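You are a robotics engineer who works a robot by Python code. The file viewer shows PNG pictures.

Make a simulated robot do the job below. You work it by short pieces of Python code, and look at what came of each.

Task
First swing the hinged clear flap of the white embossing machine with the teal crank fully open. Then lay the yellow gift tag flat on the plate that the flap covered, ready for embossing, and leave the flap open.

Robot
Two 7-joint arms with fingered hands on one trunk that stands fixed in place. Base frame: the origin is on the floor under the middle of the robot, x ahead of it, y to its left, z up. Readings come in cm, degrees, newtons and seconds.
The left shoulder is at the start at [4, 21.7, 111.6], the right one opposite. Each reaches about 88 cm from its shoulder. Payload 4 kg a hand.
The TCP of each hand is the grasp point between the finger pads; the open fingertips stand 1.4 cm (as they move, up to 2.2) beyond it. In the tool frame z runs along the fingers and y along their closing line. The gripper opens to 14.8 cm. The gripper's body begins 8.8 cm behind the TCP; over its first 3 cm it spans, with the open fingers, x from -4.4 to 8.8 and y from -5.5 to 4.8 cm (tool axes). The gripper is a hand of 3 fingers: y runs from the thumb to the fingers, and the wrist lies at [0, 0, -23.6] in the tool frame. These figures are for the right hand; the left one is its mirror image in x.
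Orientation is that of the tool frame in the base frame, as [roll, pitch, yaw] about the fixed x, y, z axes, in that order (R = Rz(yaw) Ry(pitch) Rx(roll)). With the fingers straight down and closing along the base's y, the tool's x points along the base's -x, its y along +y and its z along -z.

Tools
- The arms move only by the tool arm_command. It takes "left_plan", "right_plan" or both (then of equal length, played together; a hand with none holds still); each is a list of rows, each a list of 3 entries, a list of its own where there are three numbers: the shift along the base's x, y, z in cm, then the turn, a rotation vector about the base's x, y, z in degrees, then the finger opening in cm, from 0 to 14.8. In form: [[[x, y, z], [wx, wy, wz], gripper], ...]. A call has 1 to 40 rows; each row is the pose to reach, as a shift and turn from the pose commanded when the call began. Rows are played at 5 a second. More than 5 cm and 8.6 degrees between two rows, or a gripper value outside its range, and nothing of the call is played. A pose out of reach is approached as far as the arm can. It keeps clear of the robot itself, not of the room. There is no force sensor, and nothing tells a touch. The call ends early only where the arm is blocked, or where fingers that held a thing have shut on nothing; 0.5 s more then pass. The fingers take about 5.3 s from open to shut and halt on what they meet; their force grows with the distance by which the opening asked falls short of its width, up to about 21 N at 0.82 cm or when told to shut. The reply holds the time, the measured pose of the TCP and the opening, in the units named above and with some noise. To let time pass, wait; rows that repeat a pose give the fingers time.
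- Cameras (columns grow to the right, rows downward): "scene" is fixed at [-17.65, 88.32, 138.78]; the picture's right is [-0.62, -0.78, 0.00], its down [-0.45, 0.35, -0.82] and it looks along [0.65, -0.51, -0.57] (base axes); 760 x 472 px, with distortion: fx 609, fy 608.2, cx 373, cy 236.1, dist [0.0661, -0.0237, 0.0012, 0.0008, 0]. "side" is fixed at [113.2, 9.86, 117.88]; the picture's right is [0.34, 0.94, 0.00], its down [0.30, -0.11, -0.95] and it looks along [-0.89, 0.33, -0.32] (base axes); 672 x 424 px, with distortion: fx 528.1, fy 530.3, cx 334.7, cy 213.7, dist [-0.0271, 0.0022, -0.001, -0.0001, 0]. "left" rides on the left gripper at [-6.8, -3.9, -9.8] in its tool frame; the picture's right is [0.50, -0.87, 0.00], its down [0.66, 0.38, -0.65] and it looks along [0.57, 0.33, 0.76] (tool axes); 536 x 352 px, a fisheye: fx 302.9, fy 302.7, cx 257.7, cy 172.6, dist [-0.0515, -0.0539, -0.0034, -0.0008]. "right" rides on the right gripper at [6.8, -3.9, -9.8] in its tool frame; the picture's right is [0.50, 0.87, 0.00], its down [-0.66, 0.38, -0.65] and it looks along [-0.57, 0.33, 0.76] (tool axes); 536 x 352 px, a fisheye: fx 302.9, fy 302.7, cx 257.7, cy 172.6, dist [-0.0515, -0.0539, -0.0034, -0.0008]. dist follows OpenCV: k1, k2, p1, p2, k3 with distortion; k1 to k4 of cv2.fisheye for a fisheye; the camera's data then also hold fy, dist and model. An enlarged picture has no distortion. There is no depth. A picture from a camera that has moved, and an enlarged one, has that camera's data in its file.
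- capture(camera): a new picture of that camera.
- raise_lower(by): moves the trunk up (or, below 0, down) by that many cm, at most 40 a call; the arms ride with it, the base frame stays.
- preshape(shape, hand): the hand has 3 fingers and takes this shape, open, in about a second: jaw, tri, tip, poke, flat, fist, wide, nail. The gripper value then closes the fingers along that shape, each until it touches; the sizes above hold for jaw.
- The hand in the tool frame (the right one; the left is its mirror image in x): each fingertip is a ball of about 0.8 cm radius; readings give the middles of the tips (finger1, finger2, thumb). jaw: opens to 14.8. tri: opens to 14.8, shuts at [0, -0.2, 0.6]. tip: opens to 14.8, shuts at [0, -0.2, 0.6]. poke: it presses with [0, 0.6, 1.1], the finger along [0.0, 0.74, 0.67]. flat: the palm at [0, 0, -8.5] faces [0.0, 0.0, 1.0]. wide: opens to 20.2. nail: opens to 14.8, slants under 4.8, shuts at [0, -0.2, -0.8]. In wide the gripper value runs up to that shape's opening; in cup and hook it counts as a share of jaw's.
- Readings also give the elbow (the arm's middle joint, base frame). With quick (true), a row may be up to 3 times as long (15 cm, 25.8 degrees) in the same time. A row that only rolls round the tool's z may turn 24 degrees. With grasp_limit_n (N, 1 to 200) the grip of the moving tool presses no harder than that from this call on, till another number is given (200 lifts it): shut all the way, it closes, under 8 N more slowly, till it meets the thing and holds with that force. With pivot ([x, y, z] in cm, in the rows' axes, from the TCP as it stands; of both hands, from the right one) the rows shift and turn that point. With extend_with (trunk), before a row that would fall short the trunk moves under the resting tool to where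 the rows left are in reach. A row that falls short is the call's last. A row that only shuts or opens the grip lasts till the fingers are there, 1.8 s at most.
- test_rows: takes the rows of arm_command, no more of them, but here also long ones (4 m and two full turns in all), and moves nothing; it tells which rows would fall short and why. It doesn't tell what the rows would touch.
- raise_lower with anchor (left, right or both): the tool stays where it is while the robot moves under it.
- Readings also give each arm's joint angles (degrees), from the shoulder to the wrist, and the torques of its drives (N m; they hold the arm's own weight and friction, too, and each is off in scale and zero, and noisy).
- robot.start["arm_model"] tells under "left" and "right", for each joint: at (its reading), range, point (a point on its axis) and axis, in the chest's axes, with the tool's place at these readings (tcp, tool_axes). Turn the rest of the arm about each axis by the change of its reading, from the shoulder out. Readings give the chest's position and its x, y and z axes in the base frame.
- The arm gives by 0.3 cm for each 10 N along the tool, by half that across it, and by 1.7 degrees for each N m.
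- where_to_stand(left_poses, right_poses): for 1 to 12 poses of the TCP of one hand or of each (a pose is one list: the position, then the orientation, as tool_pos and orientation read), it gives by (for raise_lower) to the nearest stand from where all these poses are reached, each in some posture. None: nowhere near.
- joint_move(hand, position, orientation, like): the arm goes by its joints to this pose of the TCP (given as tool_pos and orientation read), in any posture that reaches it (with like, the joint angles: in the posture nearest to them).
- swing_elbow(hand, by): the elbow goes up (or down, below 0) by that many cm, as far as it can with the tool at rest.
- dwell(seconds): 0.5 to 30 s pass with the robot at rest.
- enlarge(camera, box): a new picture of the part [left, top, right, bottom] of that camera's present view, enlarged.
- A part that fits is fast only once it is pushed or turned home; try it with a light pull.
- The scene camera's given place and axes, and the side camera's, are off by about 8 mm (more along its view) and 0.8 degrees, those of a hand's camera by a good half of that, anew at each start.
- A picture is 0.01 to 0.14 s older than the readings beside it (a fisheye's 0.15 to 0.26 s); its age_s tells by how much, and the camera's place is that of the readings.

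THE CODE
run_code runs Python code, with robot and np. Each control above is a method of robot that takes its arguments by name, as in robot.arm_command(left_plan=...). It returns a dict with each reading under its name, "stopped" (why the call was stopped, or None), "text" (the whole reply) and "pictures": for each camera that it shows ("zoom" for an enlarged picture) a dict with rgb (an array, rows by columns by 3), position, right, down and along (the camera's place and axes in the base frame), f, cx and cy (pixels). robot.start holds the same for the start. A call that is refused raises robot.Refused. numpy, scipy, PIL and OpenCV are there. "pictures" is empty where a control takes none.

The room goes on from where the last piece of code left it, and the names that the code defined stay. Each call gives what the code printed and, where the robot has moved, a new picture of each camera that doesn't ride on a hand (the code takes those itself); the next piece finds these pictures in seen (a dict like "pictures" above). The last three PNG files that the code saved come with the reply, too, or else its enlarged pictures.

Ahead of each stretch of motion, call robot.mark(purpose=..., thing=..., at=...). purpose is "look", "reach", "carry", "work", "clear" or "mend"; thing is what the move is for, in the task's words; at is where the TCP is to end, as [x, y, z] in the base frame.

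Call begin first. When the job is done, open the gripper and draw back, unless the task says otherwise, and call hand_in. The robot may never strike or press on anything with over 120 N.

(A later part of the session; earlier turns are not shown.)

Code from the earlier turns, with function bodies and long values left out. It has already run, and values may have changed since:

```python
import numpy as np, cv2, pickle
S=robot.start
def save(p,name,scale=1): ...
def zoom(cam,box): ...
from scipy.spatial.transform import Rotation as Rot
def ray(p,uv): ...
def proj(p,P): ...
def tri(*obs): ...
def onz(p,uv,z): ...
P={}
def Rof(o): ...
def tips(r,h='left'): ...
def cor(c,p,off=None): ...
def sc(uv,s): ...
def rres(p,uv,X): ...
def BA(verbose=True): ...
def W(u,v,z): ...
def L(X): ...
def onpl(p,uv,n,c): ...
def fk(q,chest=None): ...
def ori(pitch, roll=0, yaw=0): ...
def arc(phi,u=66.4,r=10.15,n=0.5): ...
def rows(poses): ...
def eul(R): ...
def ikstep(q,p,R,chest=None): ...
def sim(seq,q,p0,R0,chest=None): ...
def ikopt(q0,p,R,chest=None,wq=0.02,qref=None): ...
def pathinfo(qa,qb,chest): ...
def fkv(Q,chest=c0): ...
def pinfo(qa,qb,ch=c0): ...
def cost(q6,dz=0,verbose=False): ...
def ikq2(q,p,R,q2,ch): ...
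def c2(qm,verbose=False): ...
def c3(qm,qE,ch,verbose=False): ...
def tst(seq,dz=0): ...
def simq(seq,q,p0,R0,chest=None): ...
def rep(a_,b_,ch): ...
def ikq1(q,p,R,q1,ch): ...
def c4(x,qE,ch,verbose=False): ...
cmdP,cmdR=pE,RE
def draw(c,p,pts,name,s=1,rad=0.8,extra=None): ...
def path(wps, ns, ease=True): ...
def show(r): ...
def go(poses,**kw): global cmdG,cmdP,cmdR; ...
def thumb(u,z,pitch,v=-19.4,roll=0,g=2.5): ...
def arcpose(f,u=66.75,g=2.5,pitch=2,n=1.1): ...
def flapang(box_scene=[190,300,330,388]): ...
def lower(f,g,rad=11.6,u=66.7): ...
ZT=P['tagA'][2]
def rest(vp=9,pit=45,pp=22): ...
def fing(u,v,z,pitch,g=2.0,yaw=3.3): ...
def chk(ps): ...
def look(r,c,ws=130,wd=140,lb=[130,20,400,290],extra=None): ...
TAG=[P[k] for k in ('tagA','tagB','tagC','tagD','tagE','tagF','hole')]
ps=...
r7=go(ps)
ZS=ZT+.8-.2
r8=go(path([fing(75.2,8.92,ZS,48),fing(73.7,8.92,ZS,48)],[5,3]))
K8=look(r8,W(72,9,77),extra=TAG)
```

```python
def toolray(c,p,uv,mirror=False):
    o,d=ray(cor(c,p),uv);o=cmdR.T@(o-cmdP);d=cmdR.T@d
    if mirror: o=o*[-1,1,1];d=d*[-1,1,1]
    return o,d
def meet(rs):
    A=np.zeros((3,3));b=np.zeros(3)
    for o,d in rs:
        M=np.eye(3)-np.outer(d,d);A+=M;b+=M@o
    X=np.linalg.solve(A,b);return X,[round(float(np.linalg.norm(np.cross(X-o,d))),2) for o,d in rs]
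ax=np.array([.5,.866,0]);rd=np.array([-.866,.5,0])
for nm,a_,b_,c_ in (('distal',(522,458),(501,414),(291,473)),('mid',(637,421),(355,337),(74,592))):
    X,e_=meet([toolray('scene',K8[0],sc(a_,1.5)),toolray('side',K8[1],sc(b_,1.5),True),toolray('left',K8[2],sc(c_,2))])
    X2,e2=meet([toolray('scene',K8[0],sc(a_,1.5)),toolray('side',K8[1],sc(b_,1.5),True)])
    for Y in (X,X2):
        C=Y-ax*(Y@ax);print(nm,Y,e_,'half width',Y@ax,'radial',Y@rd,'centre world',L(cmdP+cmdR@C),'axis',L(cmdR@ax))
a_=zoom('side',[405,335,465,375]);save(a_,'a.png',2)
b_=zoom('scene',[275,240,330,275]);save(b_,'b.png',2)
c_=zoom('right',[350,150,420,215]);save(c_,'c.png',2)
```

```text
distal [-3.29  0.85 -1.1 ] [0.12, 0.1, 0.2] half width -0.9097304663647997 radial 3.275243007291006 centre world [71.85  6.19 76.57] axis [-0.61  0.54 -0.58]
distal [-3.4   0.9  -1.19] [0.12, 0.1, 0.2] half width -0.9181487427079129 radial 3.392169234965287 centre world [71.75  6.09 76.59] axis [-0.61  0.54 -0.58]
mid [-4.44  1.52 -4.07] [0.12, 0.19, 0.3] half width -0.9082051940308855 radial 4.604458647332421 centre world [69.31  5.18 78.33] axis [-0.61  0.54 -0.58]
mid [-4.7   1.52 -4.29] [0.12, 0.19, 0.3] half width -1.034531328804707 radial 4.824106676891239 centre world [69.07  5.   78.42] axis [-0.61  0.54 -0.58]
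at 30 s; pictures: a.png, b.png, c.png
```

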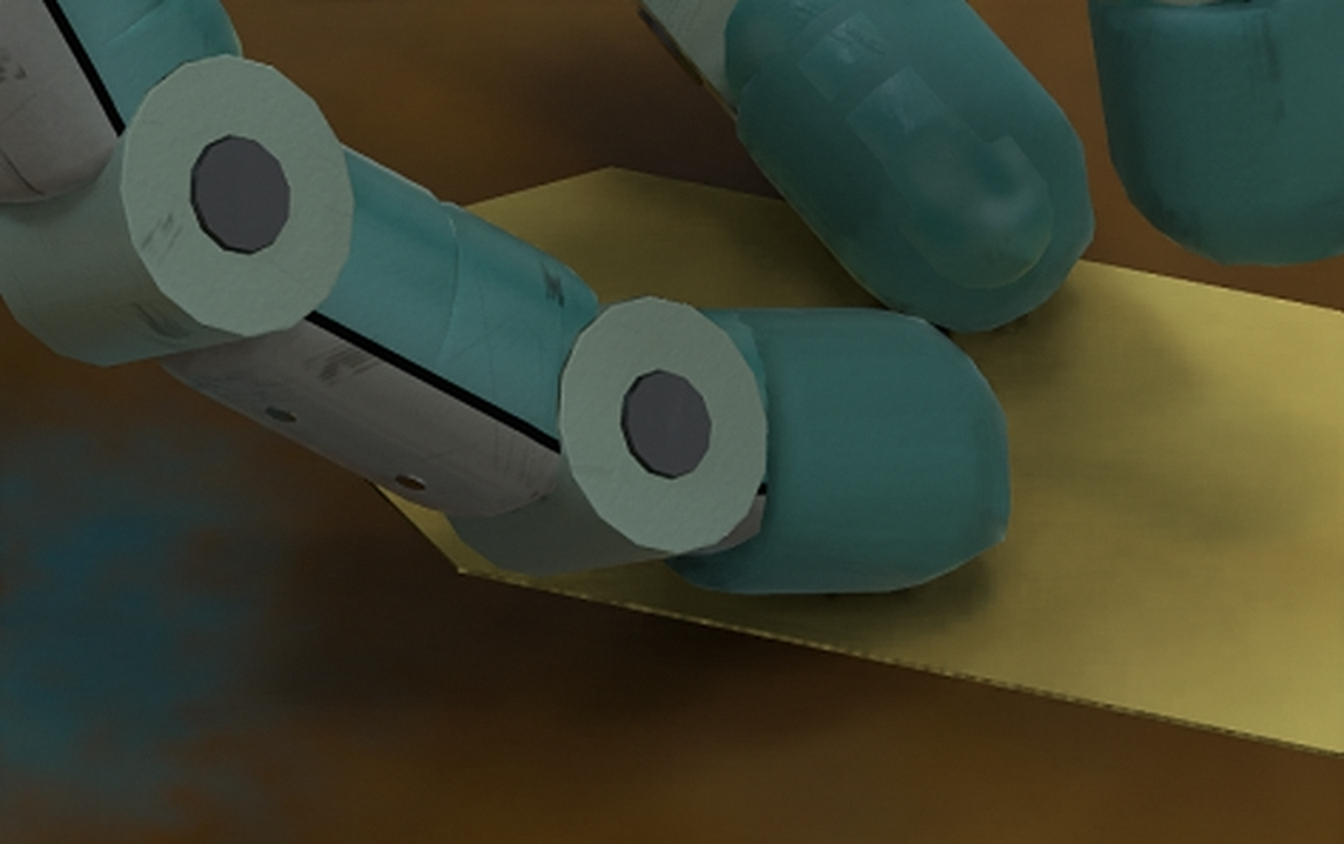

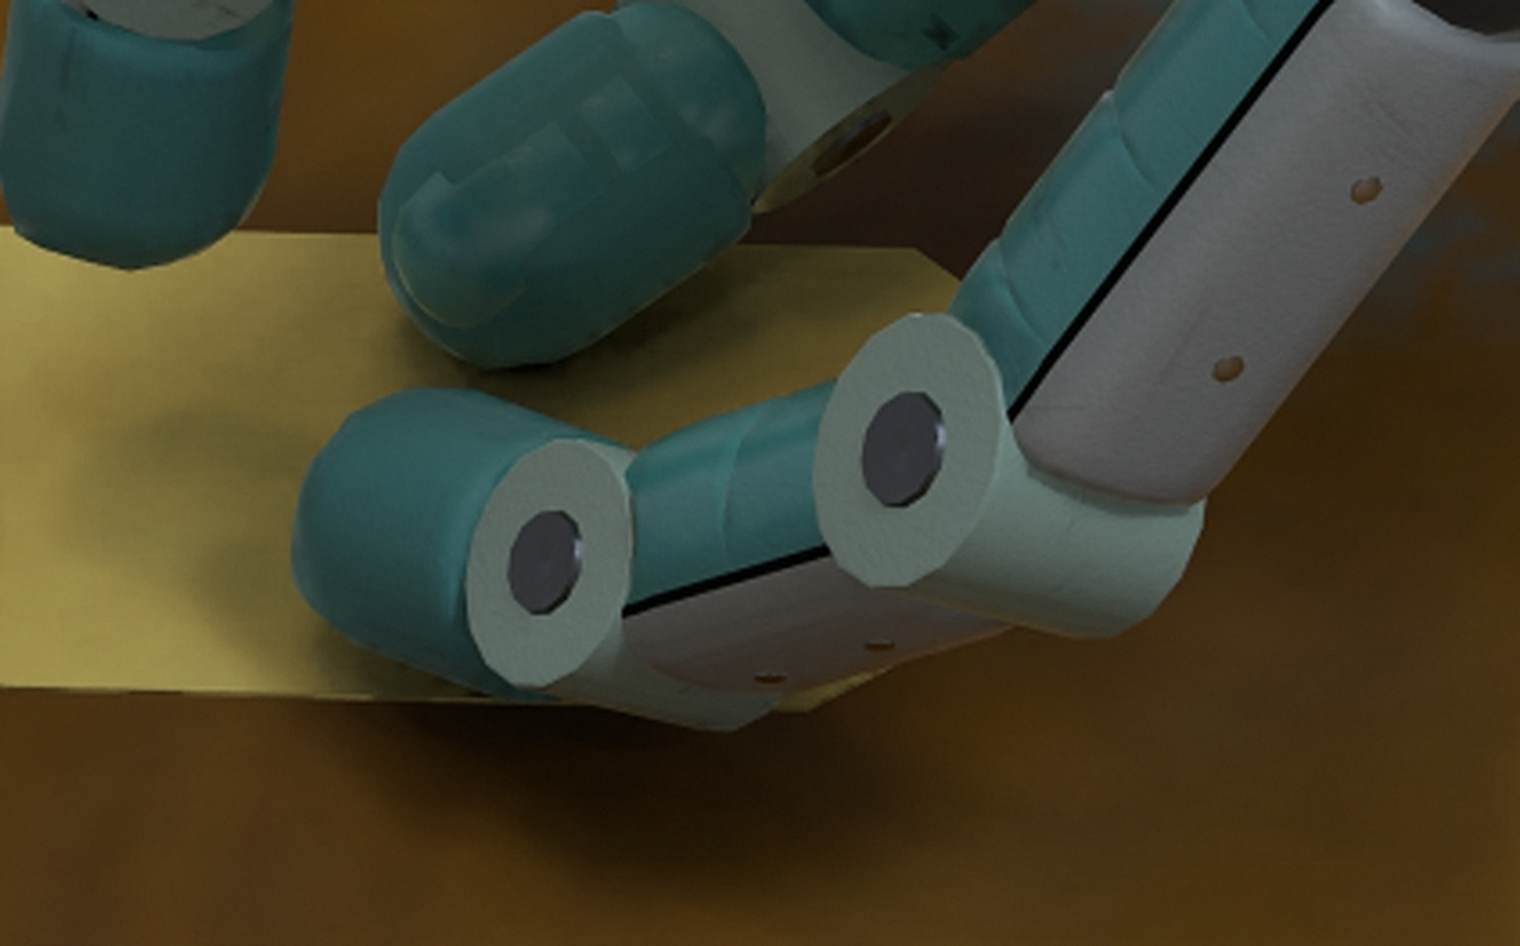

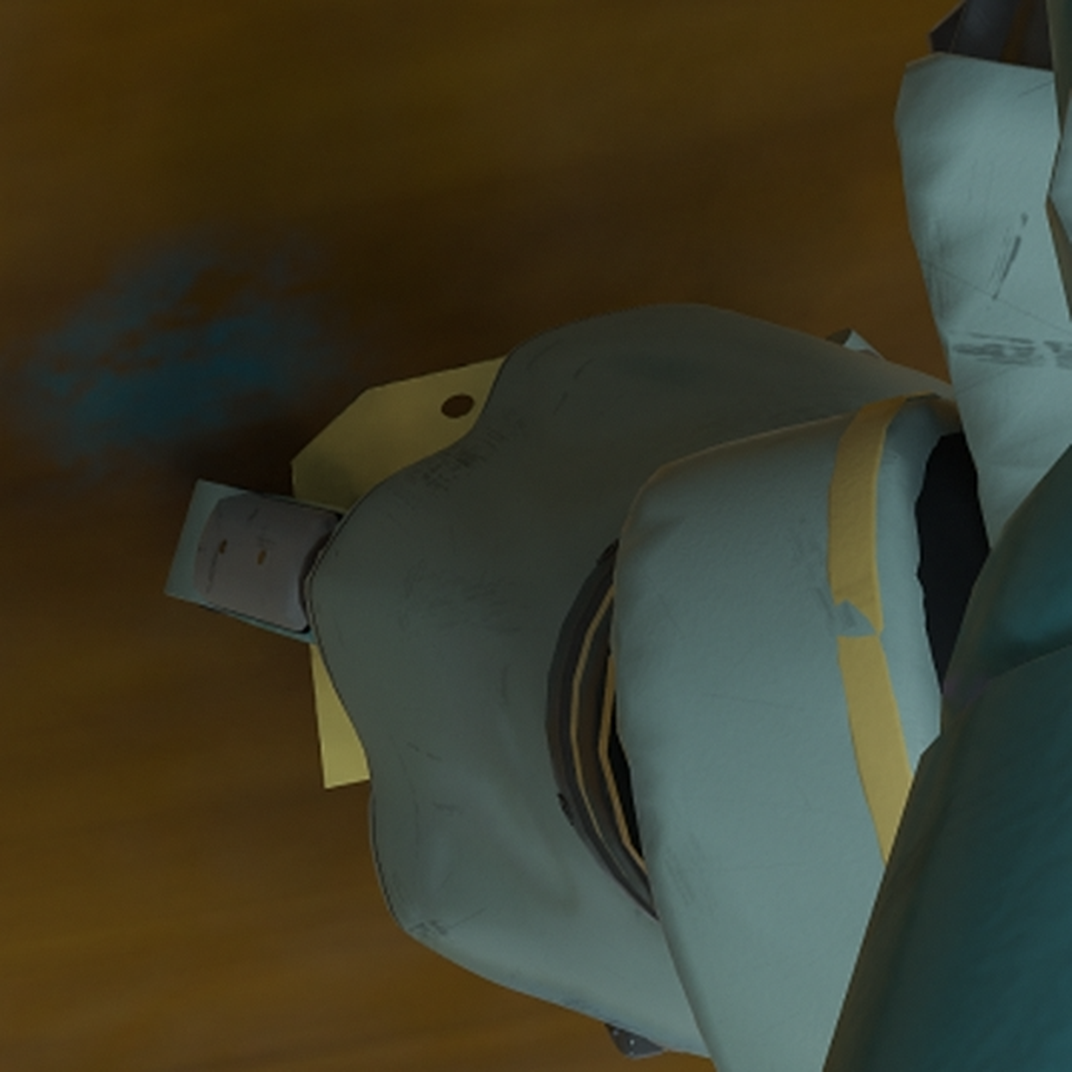

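```python
def force(ra,rb):
    x,Rm,pts,axs=fk(rb['left_joint angles']);J=np.cross(axs,x-pts)/100
    dt=np.array(rb['left_joint torques'])-np.array(ra['left_joint torques']);w=1/np.array([.6,.6,.4,.3,.1,.1,.1])
    F=np.linalg.lstsq(J*w[:,None],-dt*w,rcond=None)[0];return L(F)
print(force(r7,r8))
robot.mark(purpose='mend',thing='yellow gift tag',at=list(map(float,W(74,8.95,80.5))))
r9=go(path([(W(74,8.95,80.5),ori(36,180,3.3),2)],[5]))
r9=robot.preshape(shape='poke',hand='left');show(r9);print(r9['text'])
K9=look(r9,W(70,9,81),ws=150,wd=200,extra=TAG)
```

```text
[3.14 0.55 0.5 ]
t 31.3 stopped None tcp [74.02  8.95 80.48] cmd [74.    8.95 80.5 ] rot err [ 0.1  -0.01  0.1 ] g 2.1
tips [[-1.58, 0.88, 0.6], [1.64, 0.95, 0.6], [-0.01, -1.76, 0.63]] 
 [[73.89  7.37 79.42]
 [74.04 10.59 79.36]
 [75.56  8.85 81.53]]
[24.7, 10.6, 7.6, 101.4, 124.0, 99.7, 2.1] [11.73, 3.81, 0.19, 4.64, -0.37, -0.56, 0.01] [22.11, 28.63, 80.41] [0.45, 0.21, 111.52]
t 32.9 stopped None tcp [74.02  8.95 80.5 ] cmd [74.    8.95 80.5 ] rot err [ 0.2  -0.01 -0.  ] g 0.03
tips [[-1.49, 0.87, -3.01], [1.47, 0.84, -2.87], [0.05, 0.35, 0.51]] 
 [[70.99  7.63 81.57]
 [71.29 10.58 81.5 ]
 [74.23  8.98 79.92]]
[24.7, 10.6, 7.6, 101.4, 124.0, 99.6, 2.1] [12.01, 4.41, 0.47, 4.39, -0.29, -0.54, -0.01] [22.11, 28.63, 80.41] [0.45, 0.22, 111.53]
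t: 32.9
left_tool_pos: [58.34, 46.42, 80.5]
left_orientation: [-126.0, 0.2, -41.3]
left_gripper_width: 0.03
left_shape: poke
left_fingertips: [[-1.49, 0.87, -3.01], [1.47, 0.84, -2.87], [0.05, 0.35, 0.51]]
left_joint angles: [24.7, 10.6, 7.6, 101.4, 124.0, 99.6, 2.1]
left_joint torques: [12.01, 4.41, 0.47, 4.39, -0.29, -0.54, -0.01]
left_elbow: [22.11, 28.63, 80.41]
right_tool_pos: [44.32, 8.92, 106.22]
right_orientation: [-179.9, -0.2, -180.0]
right_gripper_width: 14.79
right_shape: jaw
right_fingertips: [[7.08, 4.14, 0.6], [-7.15, 4.16, 0.55], [0.01, -8.17, 0.58]]
right_joint angles: [111.1, -1.1, -84.6, 79.8, -111.9, 121.6, 131.6]
right_joint torques: [17.25, 4.92, 6.5, -1.8, 0.06, 0.11, -0.11]
right_elbow: [38.04, -17.93, 125.12]
trunk travel left (down, up): [-28.6, 21.9]
chest position: [0.45, 0.22, 111.53]
chest axes: [[1.0, 0.0, -0.0044], [0.0, 1.0, -0.0013], [0.0044, 0.0013, 1.0]]
scene [514.8 370.1]
scene [528.  298.8]
scene [390.7 389.2]
side [552.3 284.4]
side [535.2 338.6]
side [653.6 384.7]
left [352.7 711. ]
left [503.6 853.8]
left [482.1 577.5]
at 33 s; pictures: scene, side, a.png, b.png, c.png
```

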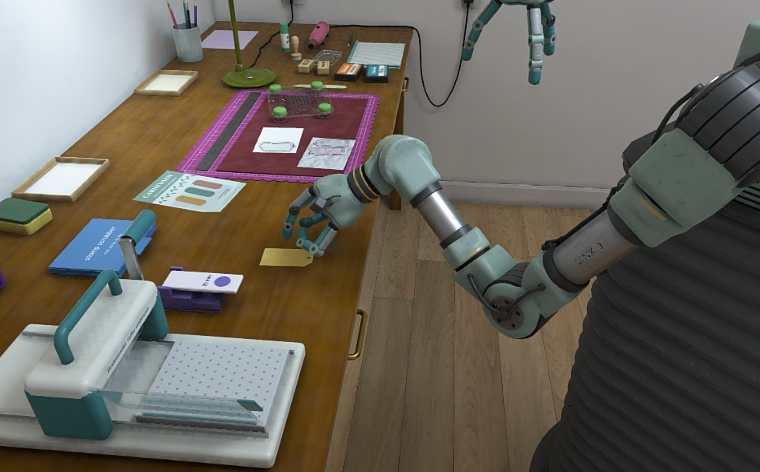

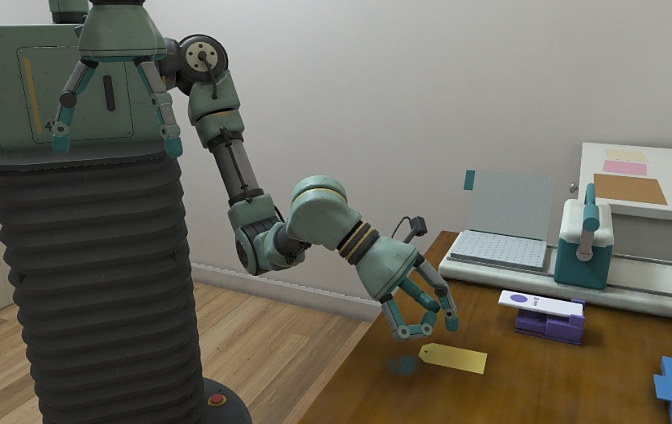

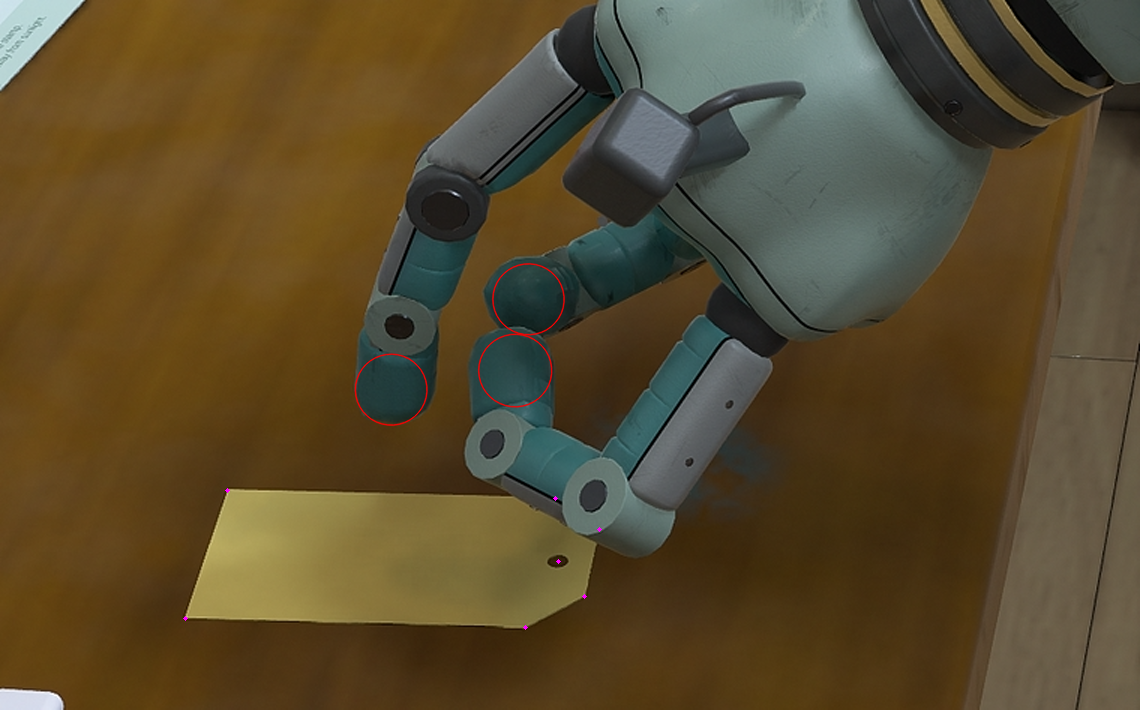

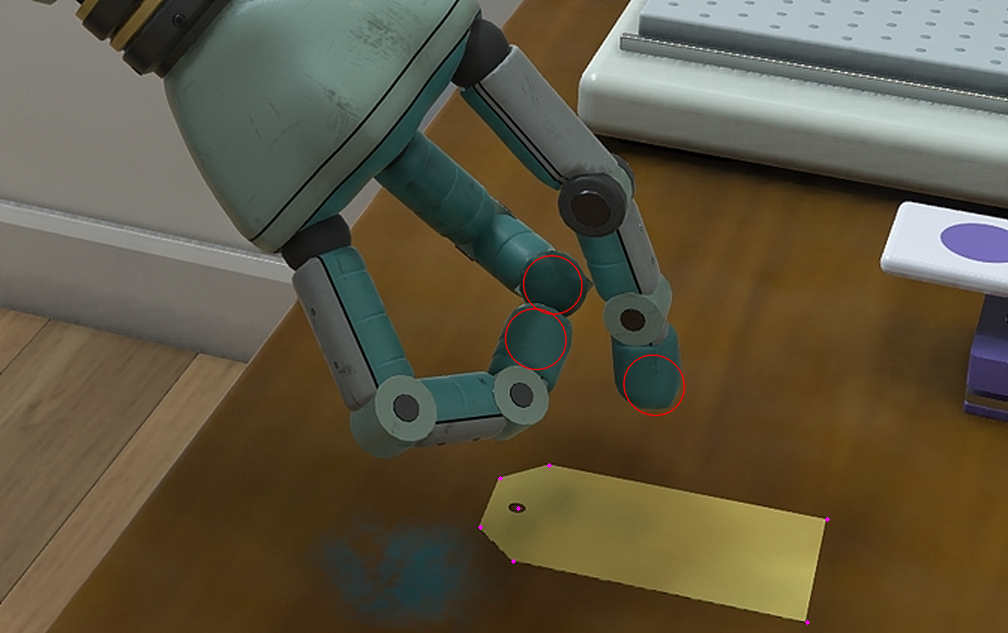

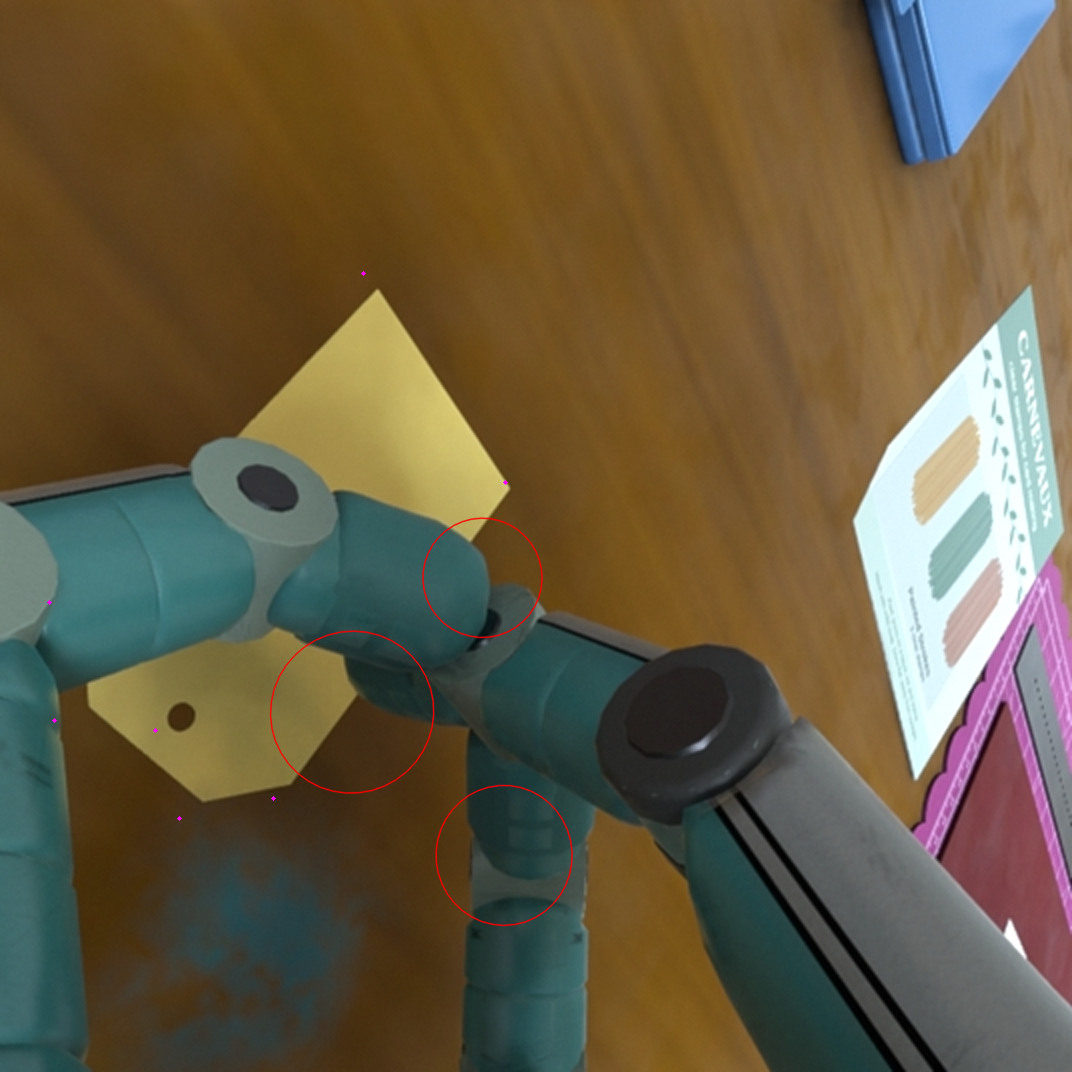

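```python
for nm,a_,b_,rk in (('distal',(491,444),(521,395),.82),('mid',(593,495),(406,405),.92)):
    Y,e2=meet([toolray('scene',K9[0],sc(a_,1.5)),toolray('side',K9[1],sc(b_,1.5),True)])
    C=Y-ax*(Y@ax);print(nm,Y,e2,'half width',Y@ax,'radial',Y@rd)
    for pit in (36,40,44,48):
        R=ori(pit,180,3.3);az=abs((R@ax)[2]);print(pit,'knuckle bottom above thumb bottom',(R@C)[2]-az*.9-np.sqrt(1-az**2)*rk-((R@[0,.35,.51])[2]-.8))
```

```text
distal [-3.67  1.12 -2.52] [0.02, 0.02] half width -0.8616569031212371 radial 3.735544339068971
36 knuckle bottom above thumb bottom 0.1361053913816188
40 knuckle bottom above thumb bottom 0.37288592026265555
44 knuckle bottom above thumb bottom 0.6093573978009094
48 knuckle bottom above thumb bottom 0.8446662532420475
mid [-5.94  2.29 -4.81] [0.03, 0.03] half width -0.9887310558024482 radial 6.282460320133095
36 knuckle bottom above thumb bottom 0.3832170072651826
40 knuckle bottom above thumb bottom 0.7974617798925707
44 knuckle bottom above thumb bottom 1.2090375580470432
48 knuckle bottom above thumb bottom 1.6162740821931123
at 33 s; pictures: none, as the robot has not moved
```

```python
cmdG=0.0
def pk(u,v,z,pitch=43,yaw=3.3):
    R=ori(pitch,180,yaw);return (W(u,v,z)-R@np.array([0,.35,.51]),R,0.0)
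ZS=75.72
robot.mark(purpose='work',thing='yellow gift tag',at=list(map(float,pk(62.0,9,ZS)[0])))
r10=go(path([pk(74.3,9,76.3),pk(74.3,9,ZS),pk(72.8,9,ZS)],[4,3,3]))
print(force(r9,r10))
K10=look(r10,W(72,9,77),extra=TAG)
```

```text
t 35.4 stopped None tcp [72.75  8.99 76.29] cmd [72.67  9.01 76.32] rot err [-0.11 -0.09  0.1 ] g 0.03
tips [[-1.71, 1.03, -3.19], [1.62, 0.9, -3.21], [-0.05, -0.01, 0.55]] 
 [[69.62  7.46 77.71]
 [69.89 10.78 77.83]
 [73.15  8.91 75.92]]
[23.8, 9.6, 9.1, 98.5, 126.4, 101.8, 1.1] [11.55, 3.82, 0.14, 4.77, -0.38, -0.36, -0.07] [21.22, 28.4, 79.99] [0.44, 0.21, 111.53]
[ 2.92  0.78 -1.29]
scene [675.5 382.6]
scene [693.  279.7]
scene [520.  402.1]
side [412.1 224.1]
side [379.3 306.2]
side [564.3 379.9]
left [326.5 725.1]
left [507.  892.7]
left [502.5 566.5]
at 35 s; pictures: scene, side, a.png, b.png, c.png
```

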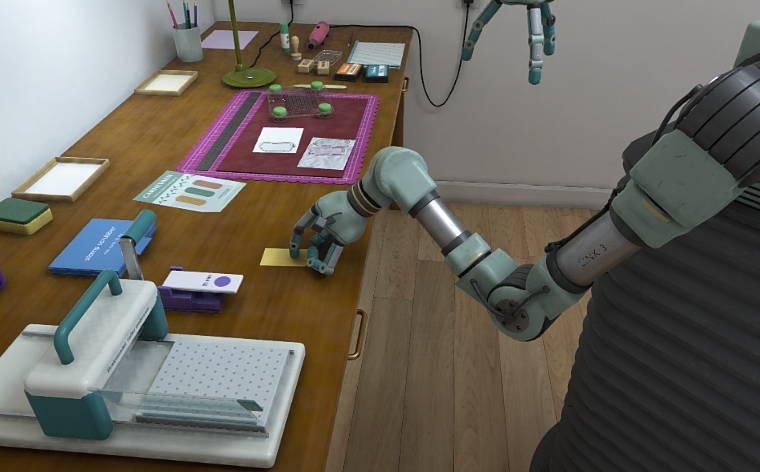

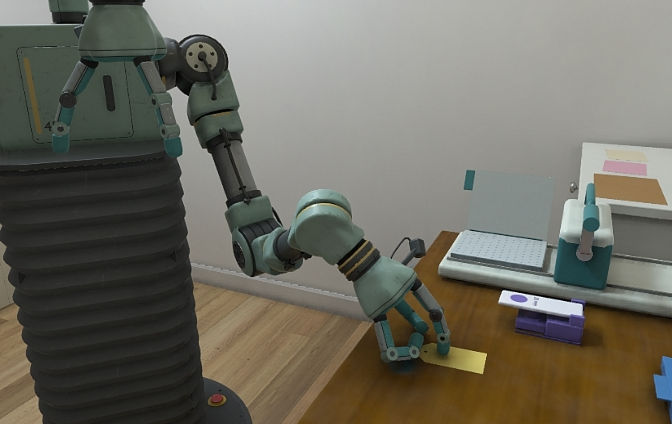

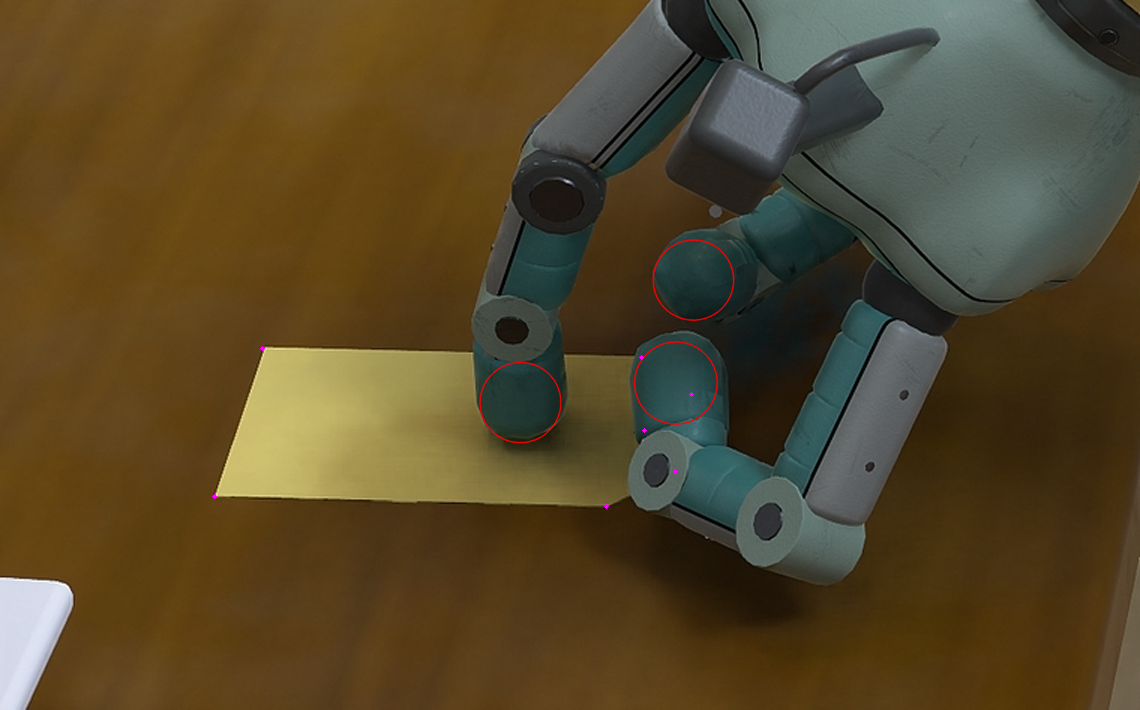

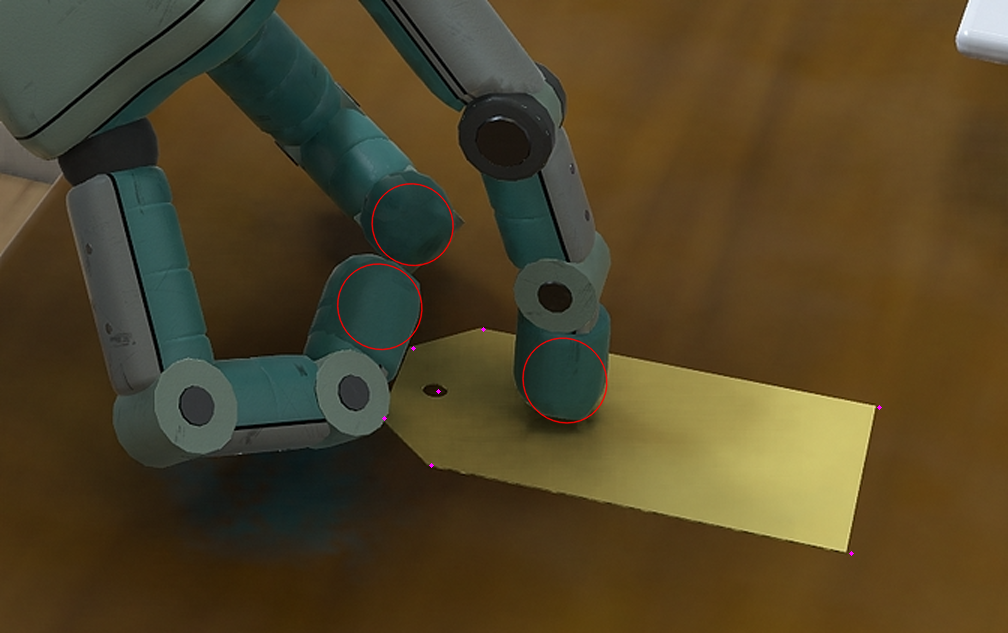

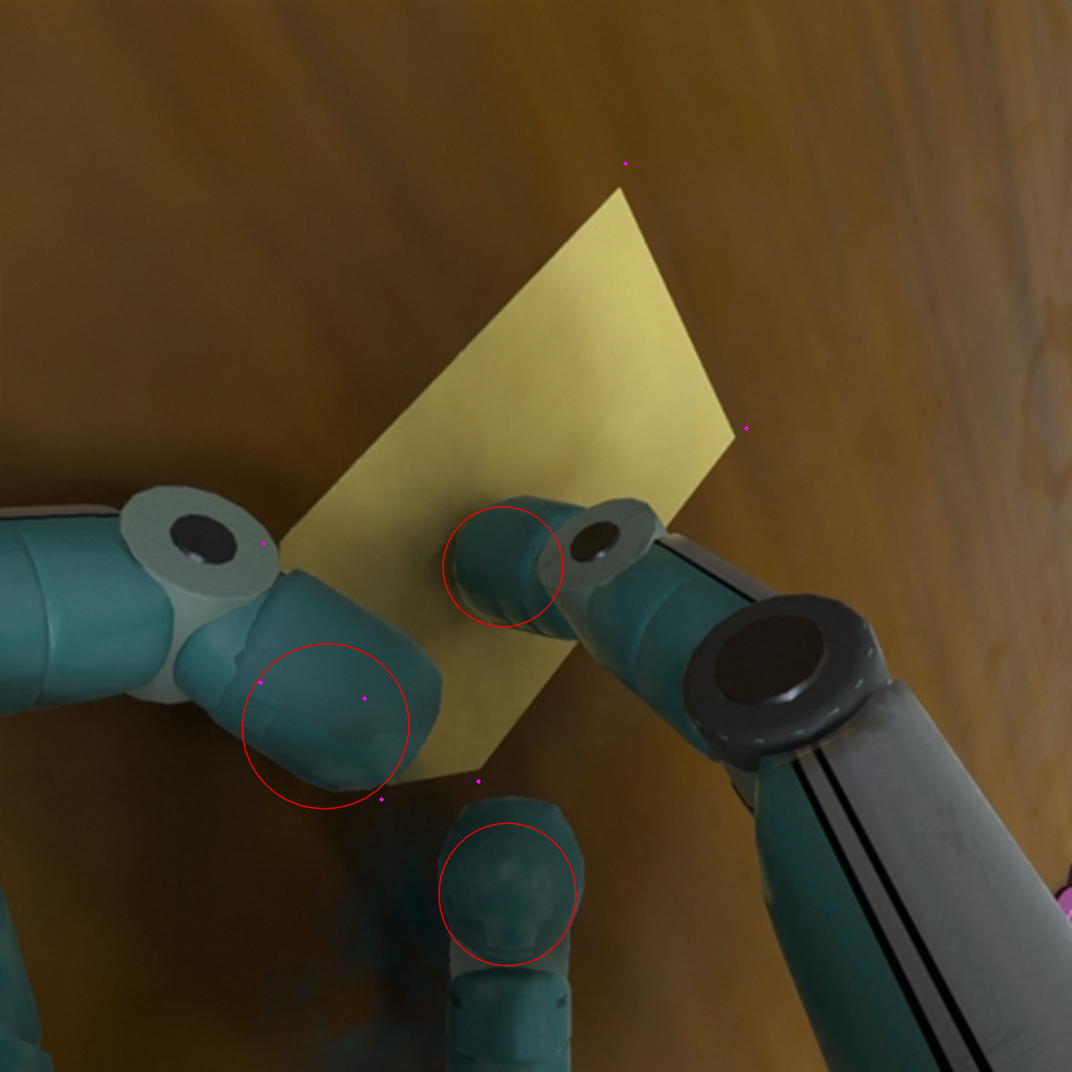

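```python
def pk(u,v,z,pitch=45,yaw=3.3):
    R=ori(pitch,180,yaw);return (W(u,v,z)-R@np.array([0,0,.57]),R,0.0)
ZS=75.62
robot.mark(purpose='mend',thing='yellow gift tag',at=list(map(float,pk(74.1,9,ZS)[0])))
r11a=go(path([pk(74.0,9,76.15),pk(74.1,9,ZS)],[2,3]))
print(force(r10,r11a))
robot.mark(purpose='work',thing='yellow gift tag',at=list(map(float,pk(62.0,9,ZS)[0])))
r11=go(path([pk(72.6,9,ZS)],[3]))
print(force(r10,r11))
K11=look(r11,W(72,9,77),extra=TAG)
```

```text
t 36.5 stopped None tcp [73.59  9.08 76.2 ] cmd [73.7   9.02 76.02] rot err [-0.21 -0.09  0.1 ] g 0.03
tips [[-1.71, 1.03, -3.19], [1.62, 0.9, -3.21], [-0.05, -0.01, 0.55]] 
 [[70.51  7.55 77.73]
 [70.79 10.87 77.84]
 [73.98  9.01 75.82]]
[25.8, 10.4, 9.8, 95.7, 127.7, 102.8, -0.2] [11.26, 3.82, 0.77, 3.8, -0.08, -0.35, 0.03] [22.25, 28.92, 80.47] [0.44, 0.21, 111.53]
[-3.3  -1.11  3.1 ]
t 37.6 stopped None tcp [72.27  9.11 76.18] cmd [72.2   9.02 76.02] rot err [-0.19  0.11  0.1 ] g 0.03
tips [[-1.71, 1.03, -3.19], [1.62, 0.9, -3.21], [-0.01, -0.07, 0.6]] 
 [[69.18  7.58 77.7 ]
 [69.46 10.89 77.81]
 [72.74  9.07 75.81]]
[24.1, 9.6, 9.4, 98.8, 126.1, 104.6, -0.8] [10.49, 3.26, 0.04, 3.49, 0.04, 0.07, -0.03] [21.44, 28.2, 80.08] [0.42, 0.2, 111.53]
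[-0.75 -0.81  3.42]
scene [698.7 381.1]
scene [715.5 278.1]
scene [542.5 403.2]
side [389.2 223.1]
side [355.7 304.9]
side [541.  384.4]
left [334.6 724.5]
left [513.4 891.5]
left [513.8 563.6]
at 38 s; pictures: scene, side, a.png, b.png, c.png
```

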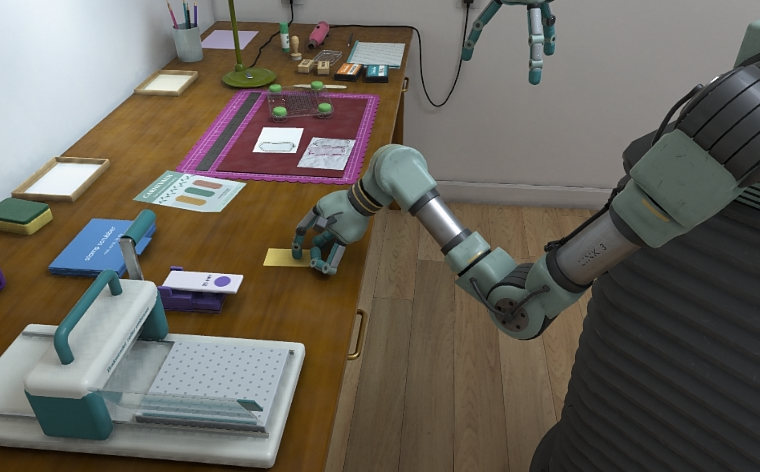

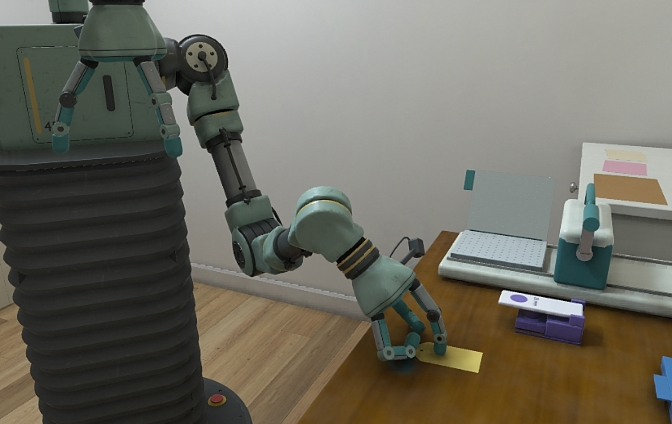

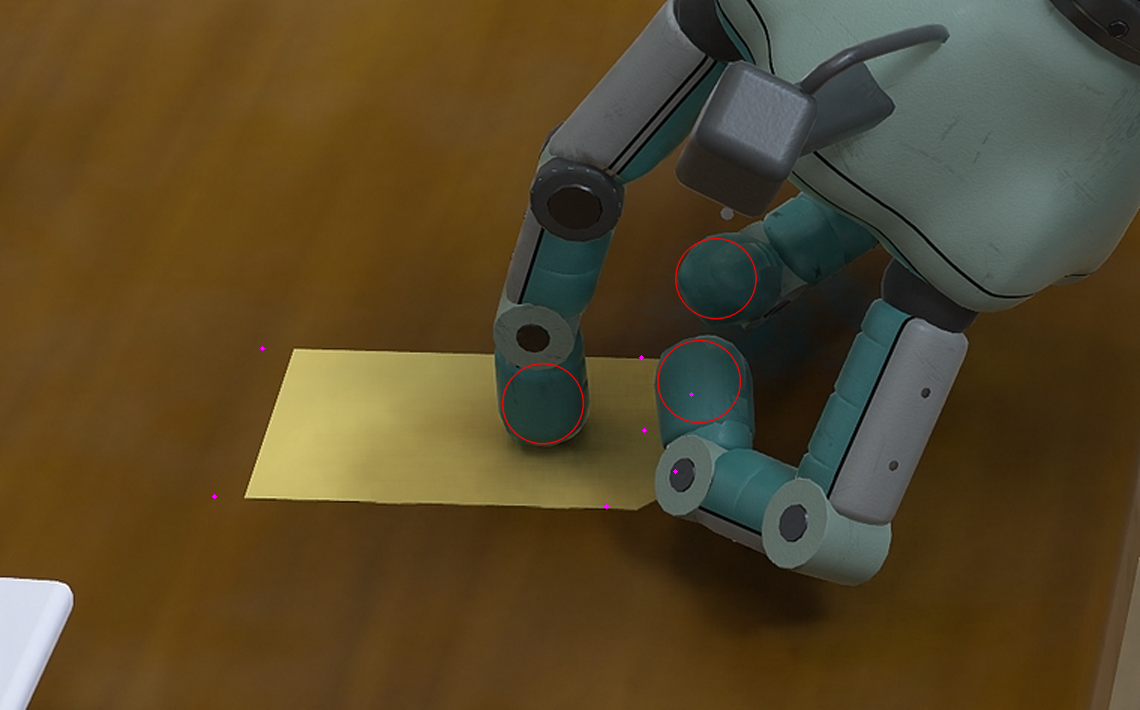

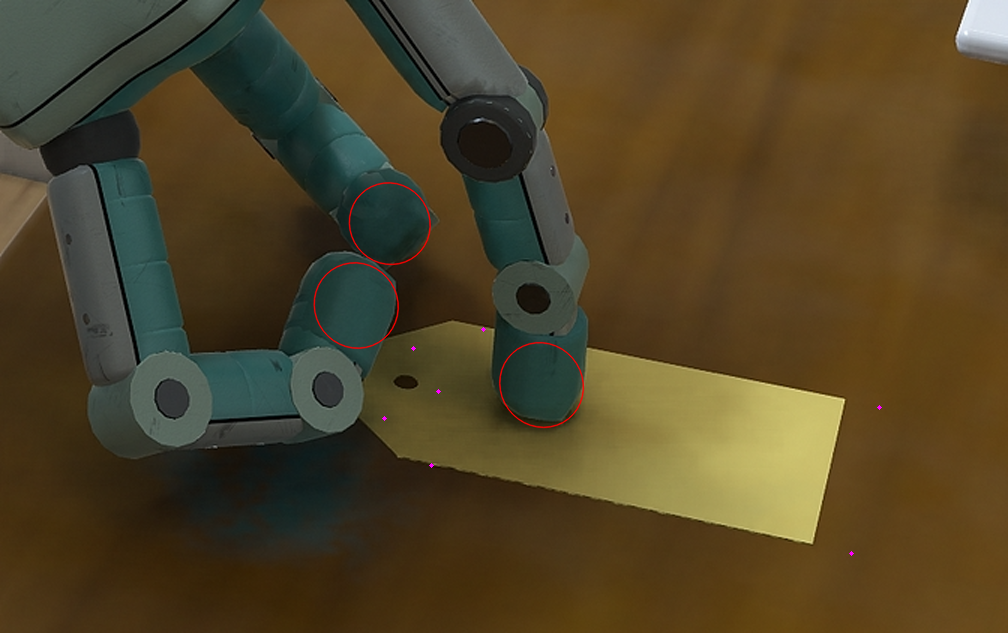

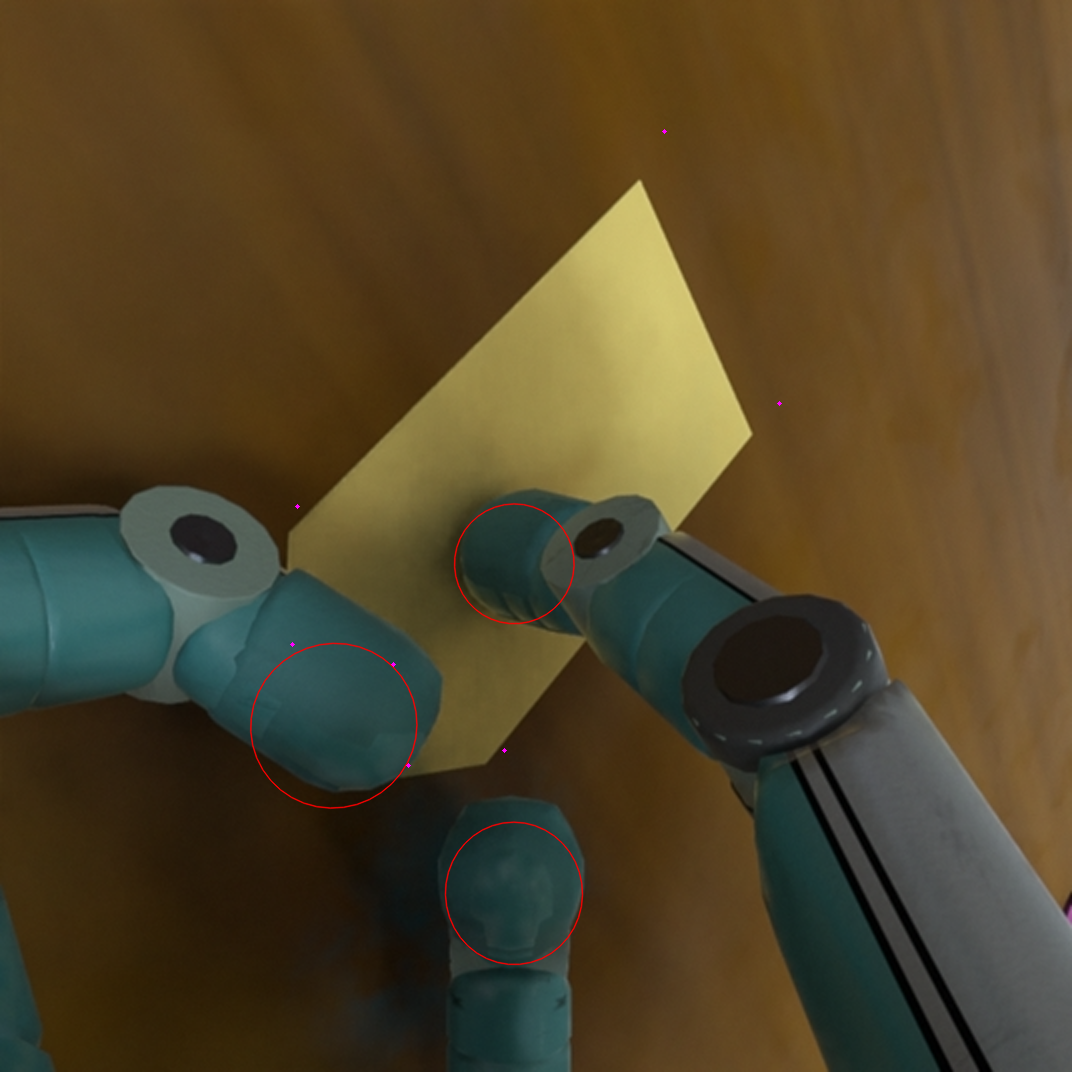

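```python
def tagpose(p,c,z=None):
    z=ZT if z is None else z
    hsv=cv2.cvtColor(p['rgb'],cv2.COLOR_RGB2HSV).astype(int)
    m=((hsv[...,0]>=21)&(hsv[...,0]<=35)&(hsv[...,1]>70)&(hsv[...,1]<175)&(hsv[...,2]>70)).astype(np.uint8)
    m=cv2.morphologyEx(m,cv2.MORPH_OPEN,np.ones((3,3)))
    cn=max(cv2.findContours(m,cv2.RETR_EXTERNAL,cv2.CHAIN_APPROX_NONE)[0],key=cv2.contourArea)
    hull=cv2.approxPolyDP(cv2.convexHull(cn),2.5,True)[:,0]
    return L([onz(cor(c,p),uv,z) for uv in hull])[:,:2]
print(tagpose(K11[1],'side'))
r12=go(path([pk(69.1,9,ZS)],[3]))
print(force(r10,r12))
K12=look(r12,W(69,9,77),extra=TAG)
print(tagpose(K12[1],'side'))
```

```text
[[69.34  9.46]
 [69.7   7.38]
 [70.46  6.63]
 [78.08  6.21]
 [78.36 11.08]
 [78.12 11.24]
 [70.62 11.63]
 [69.89 10.94]]
t 38.8 stopped None tcp [68.71  8.97 76.28] cmd [68.7   9.02 76.02] rot err [-0.29  0.12  0.1 ] g 0.03
tips [[-1.71, 1.03, -3.19], [1.62, 0.9, -3.21], [-0.06, 0.0, 0.68]] 
 [[65.63  7.43 77.79]
 [65.9  10.75 77.92]
 [69.19  8.88 75.8 ]]
[20.6, 7.5, 8.1, 105.6, 122.0, 109.2, -2.8] [8.94, 2.29, 0.07, 3.4, 0.07, 0.29, -0.07] [19.42, 27.0, 78.93] [0.45, 0.1, 111.52]
[ 0.91 -0.16  3.88]
scene [728.6 383.7]
scene [740.9 279.9]
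scene [567.1 411.2]
side [372.8 214. ]
side [333.1 292.2]
side [517.8 374.5]
left [311.5 732.3]
left [497.3 901. ]
left [492.6 563.5]
[[66.65 10.4 ]
 [66.58  7.85]
 [67.58  6.74]
 [75.3   6.24]
 [75.44  6.75]
 [75.62 11.22]
 [67.91 11.63]]
at 39 s; pictures: scene, side, a.png, b.png, c.png
```

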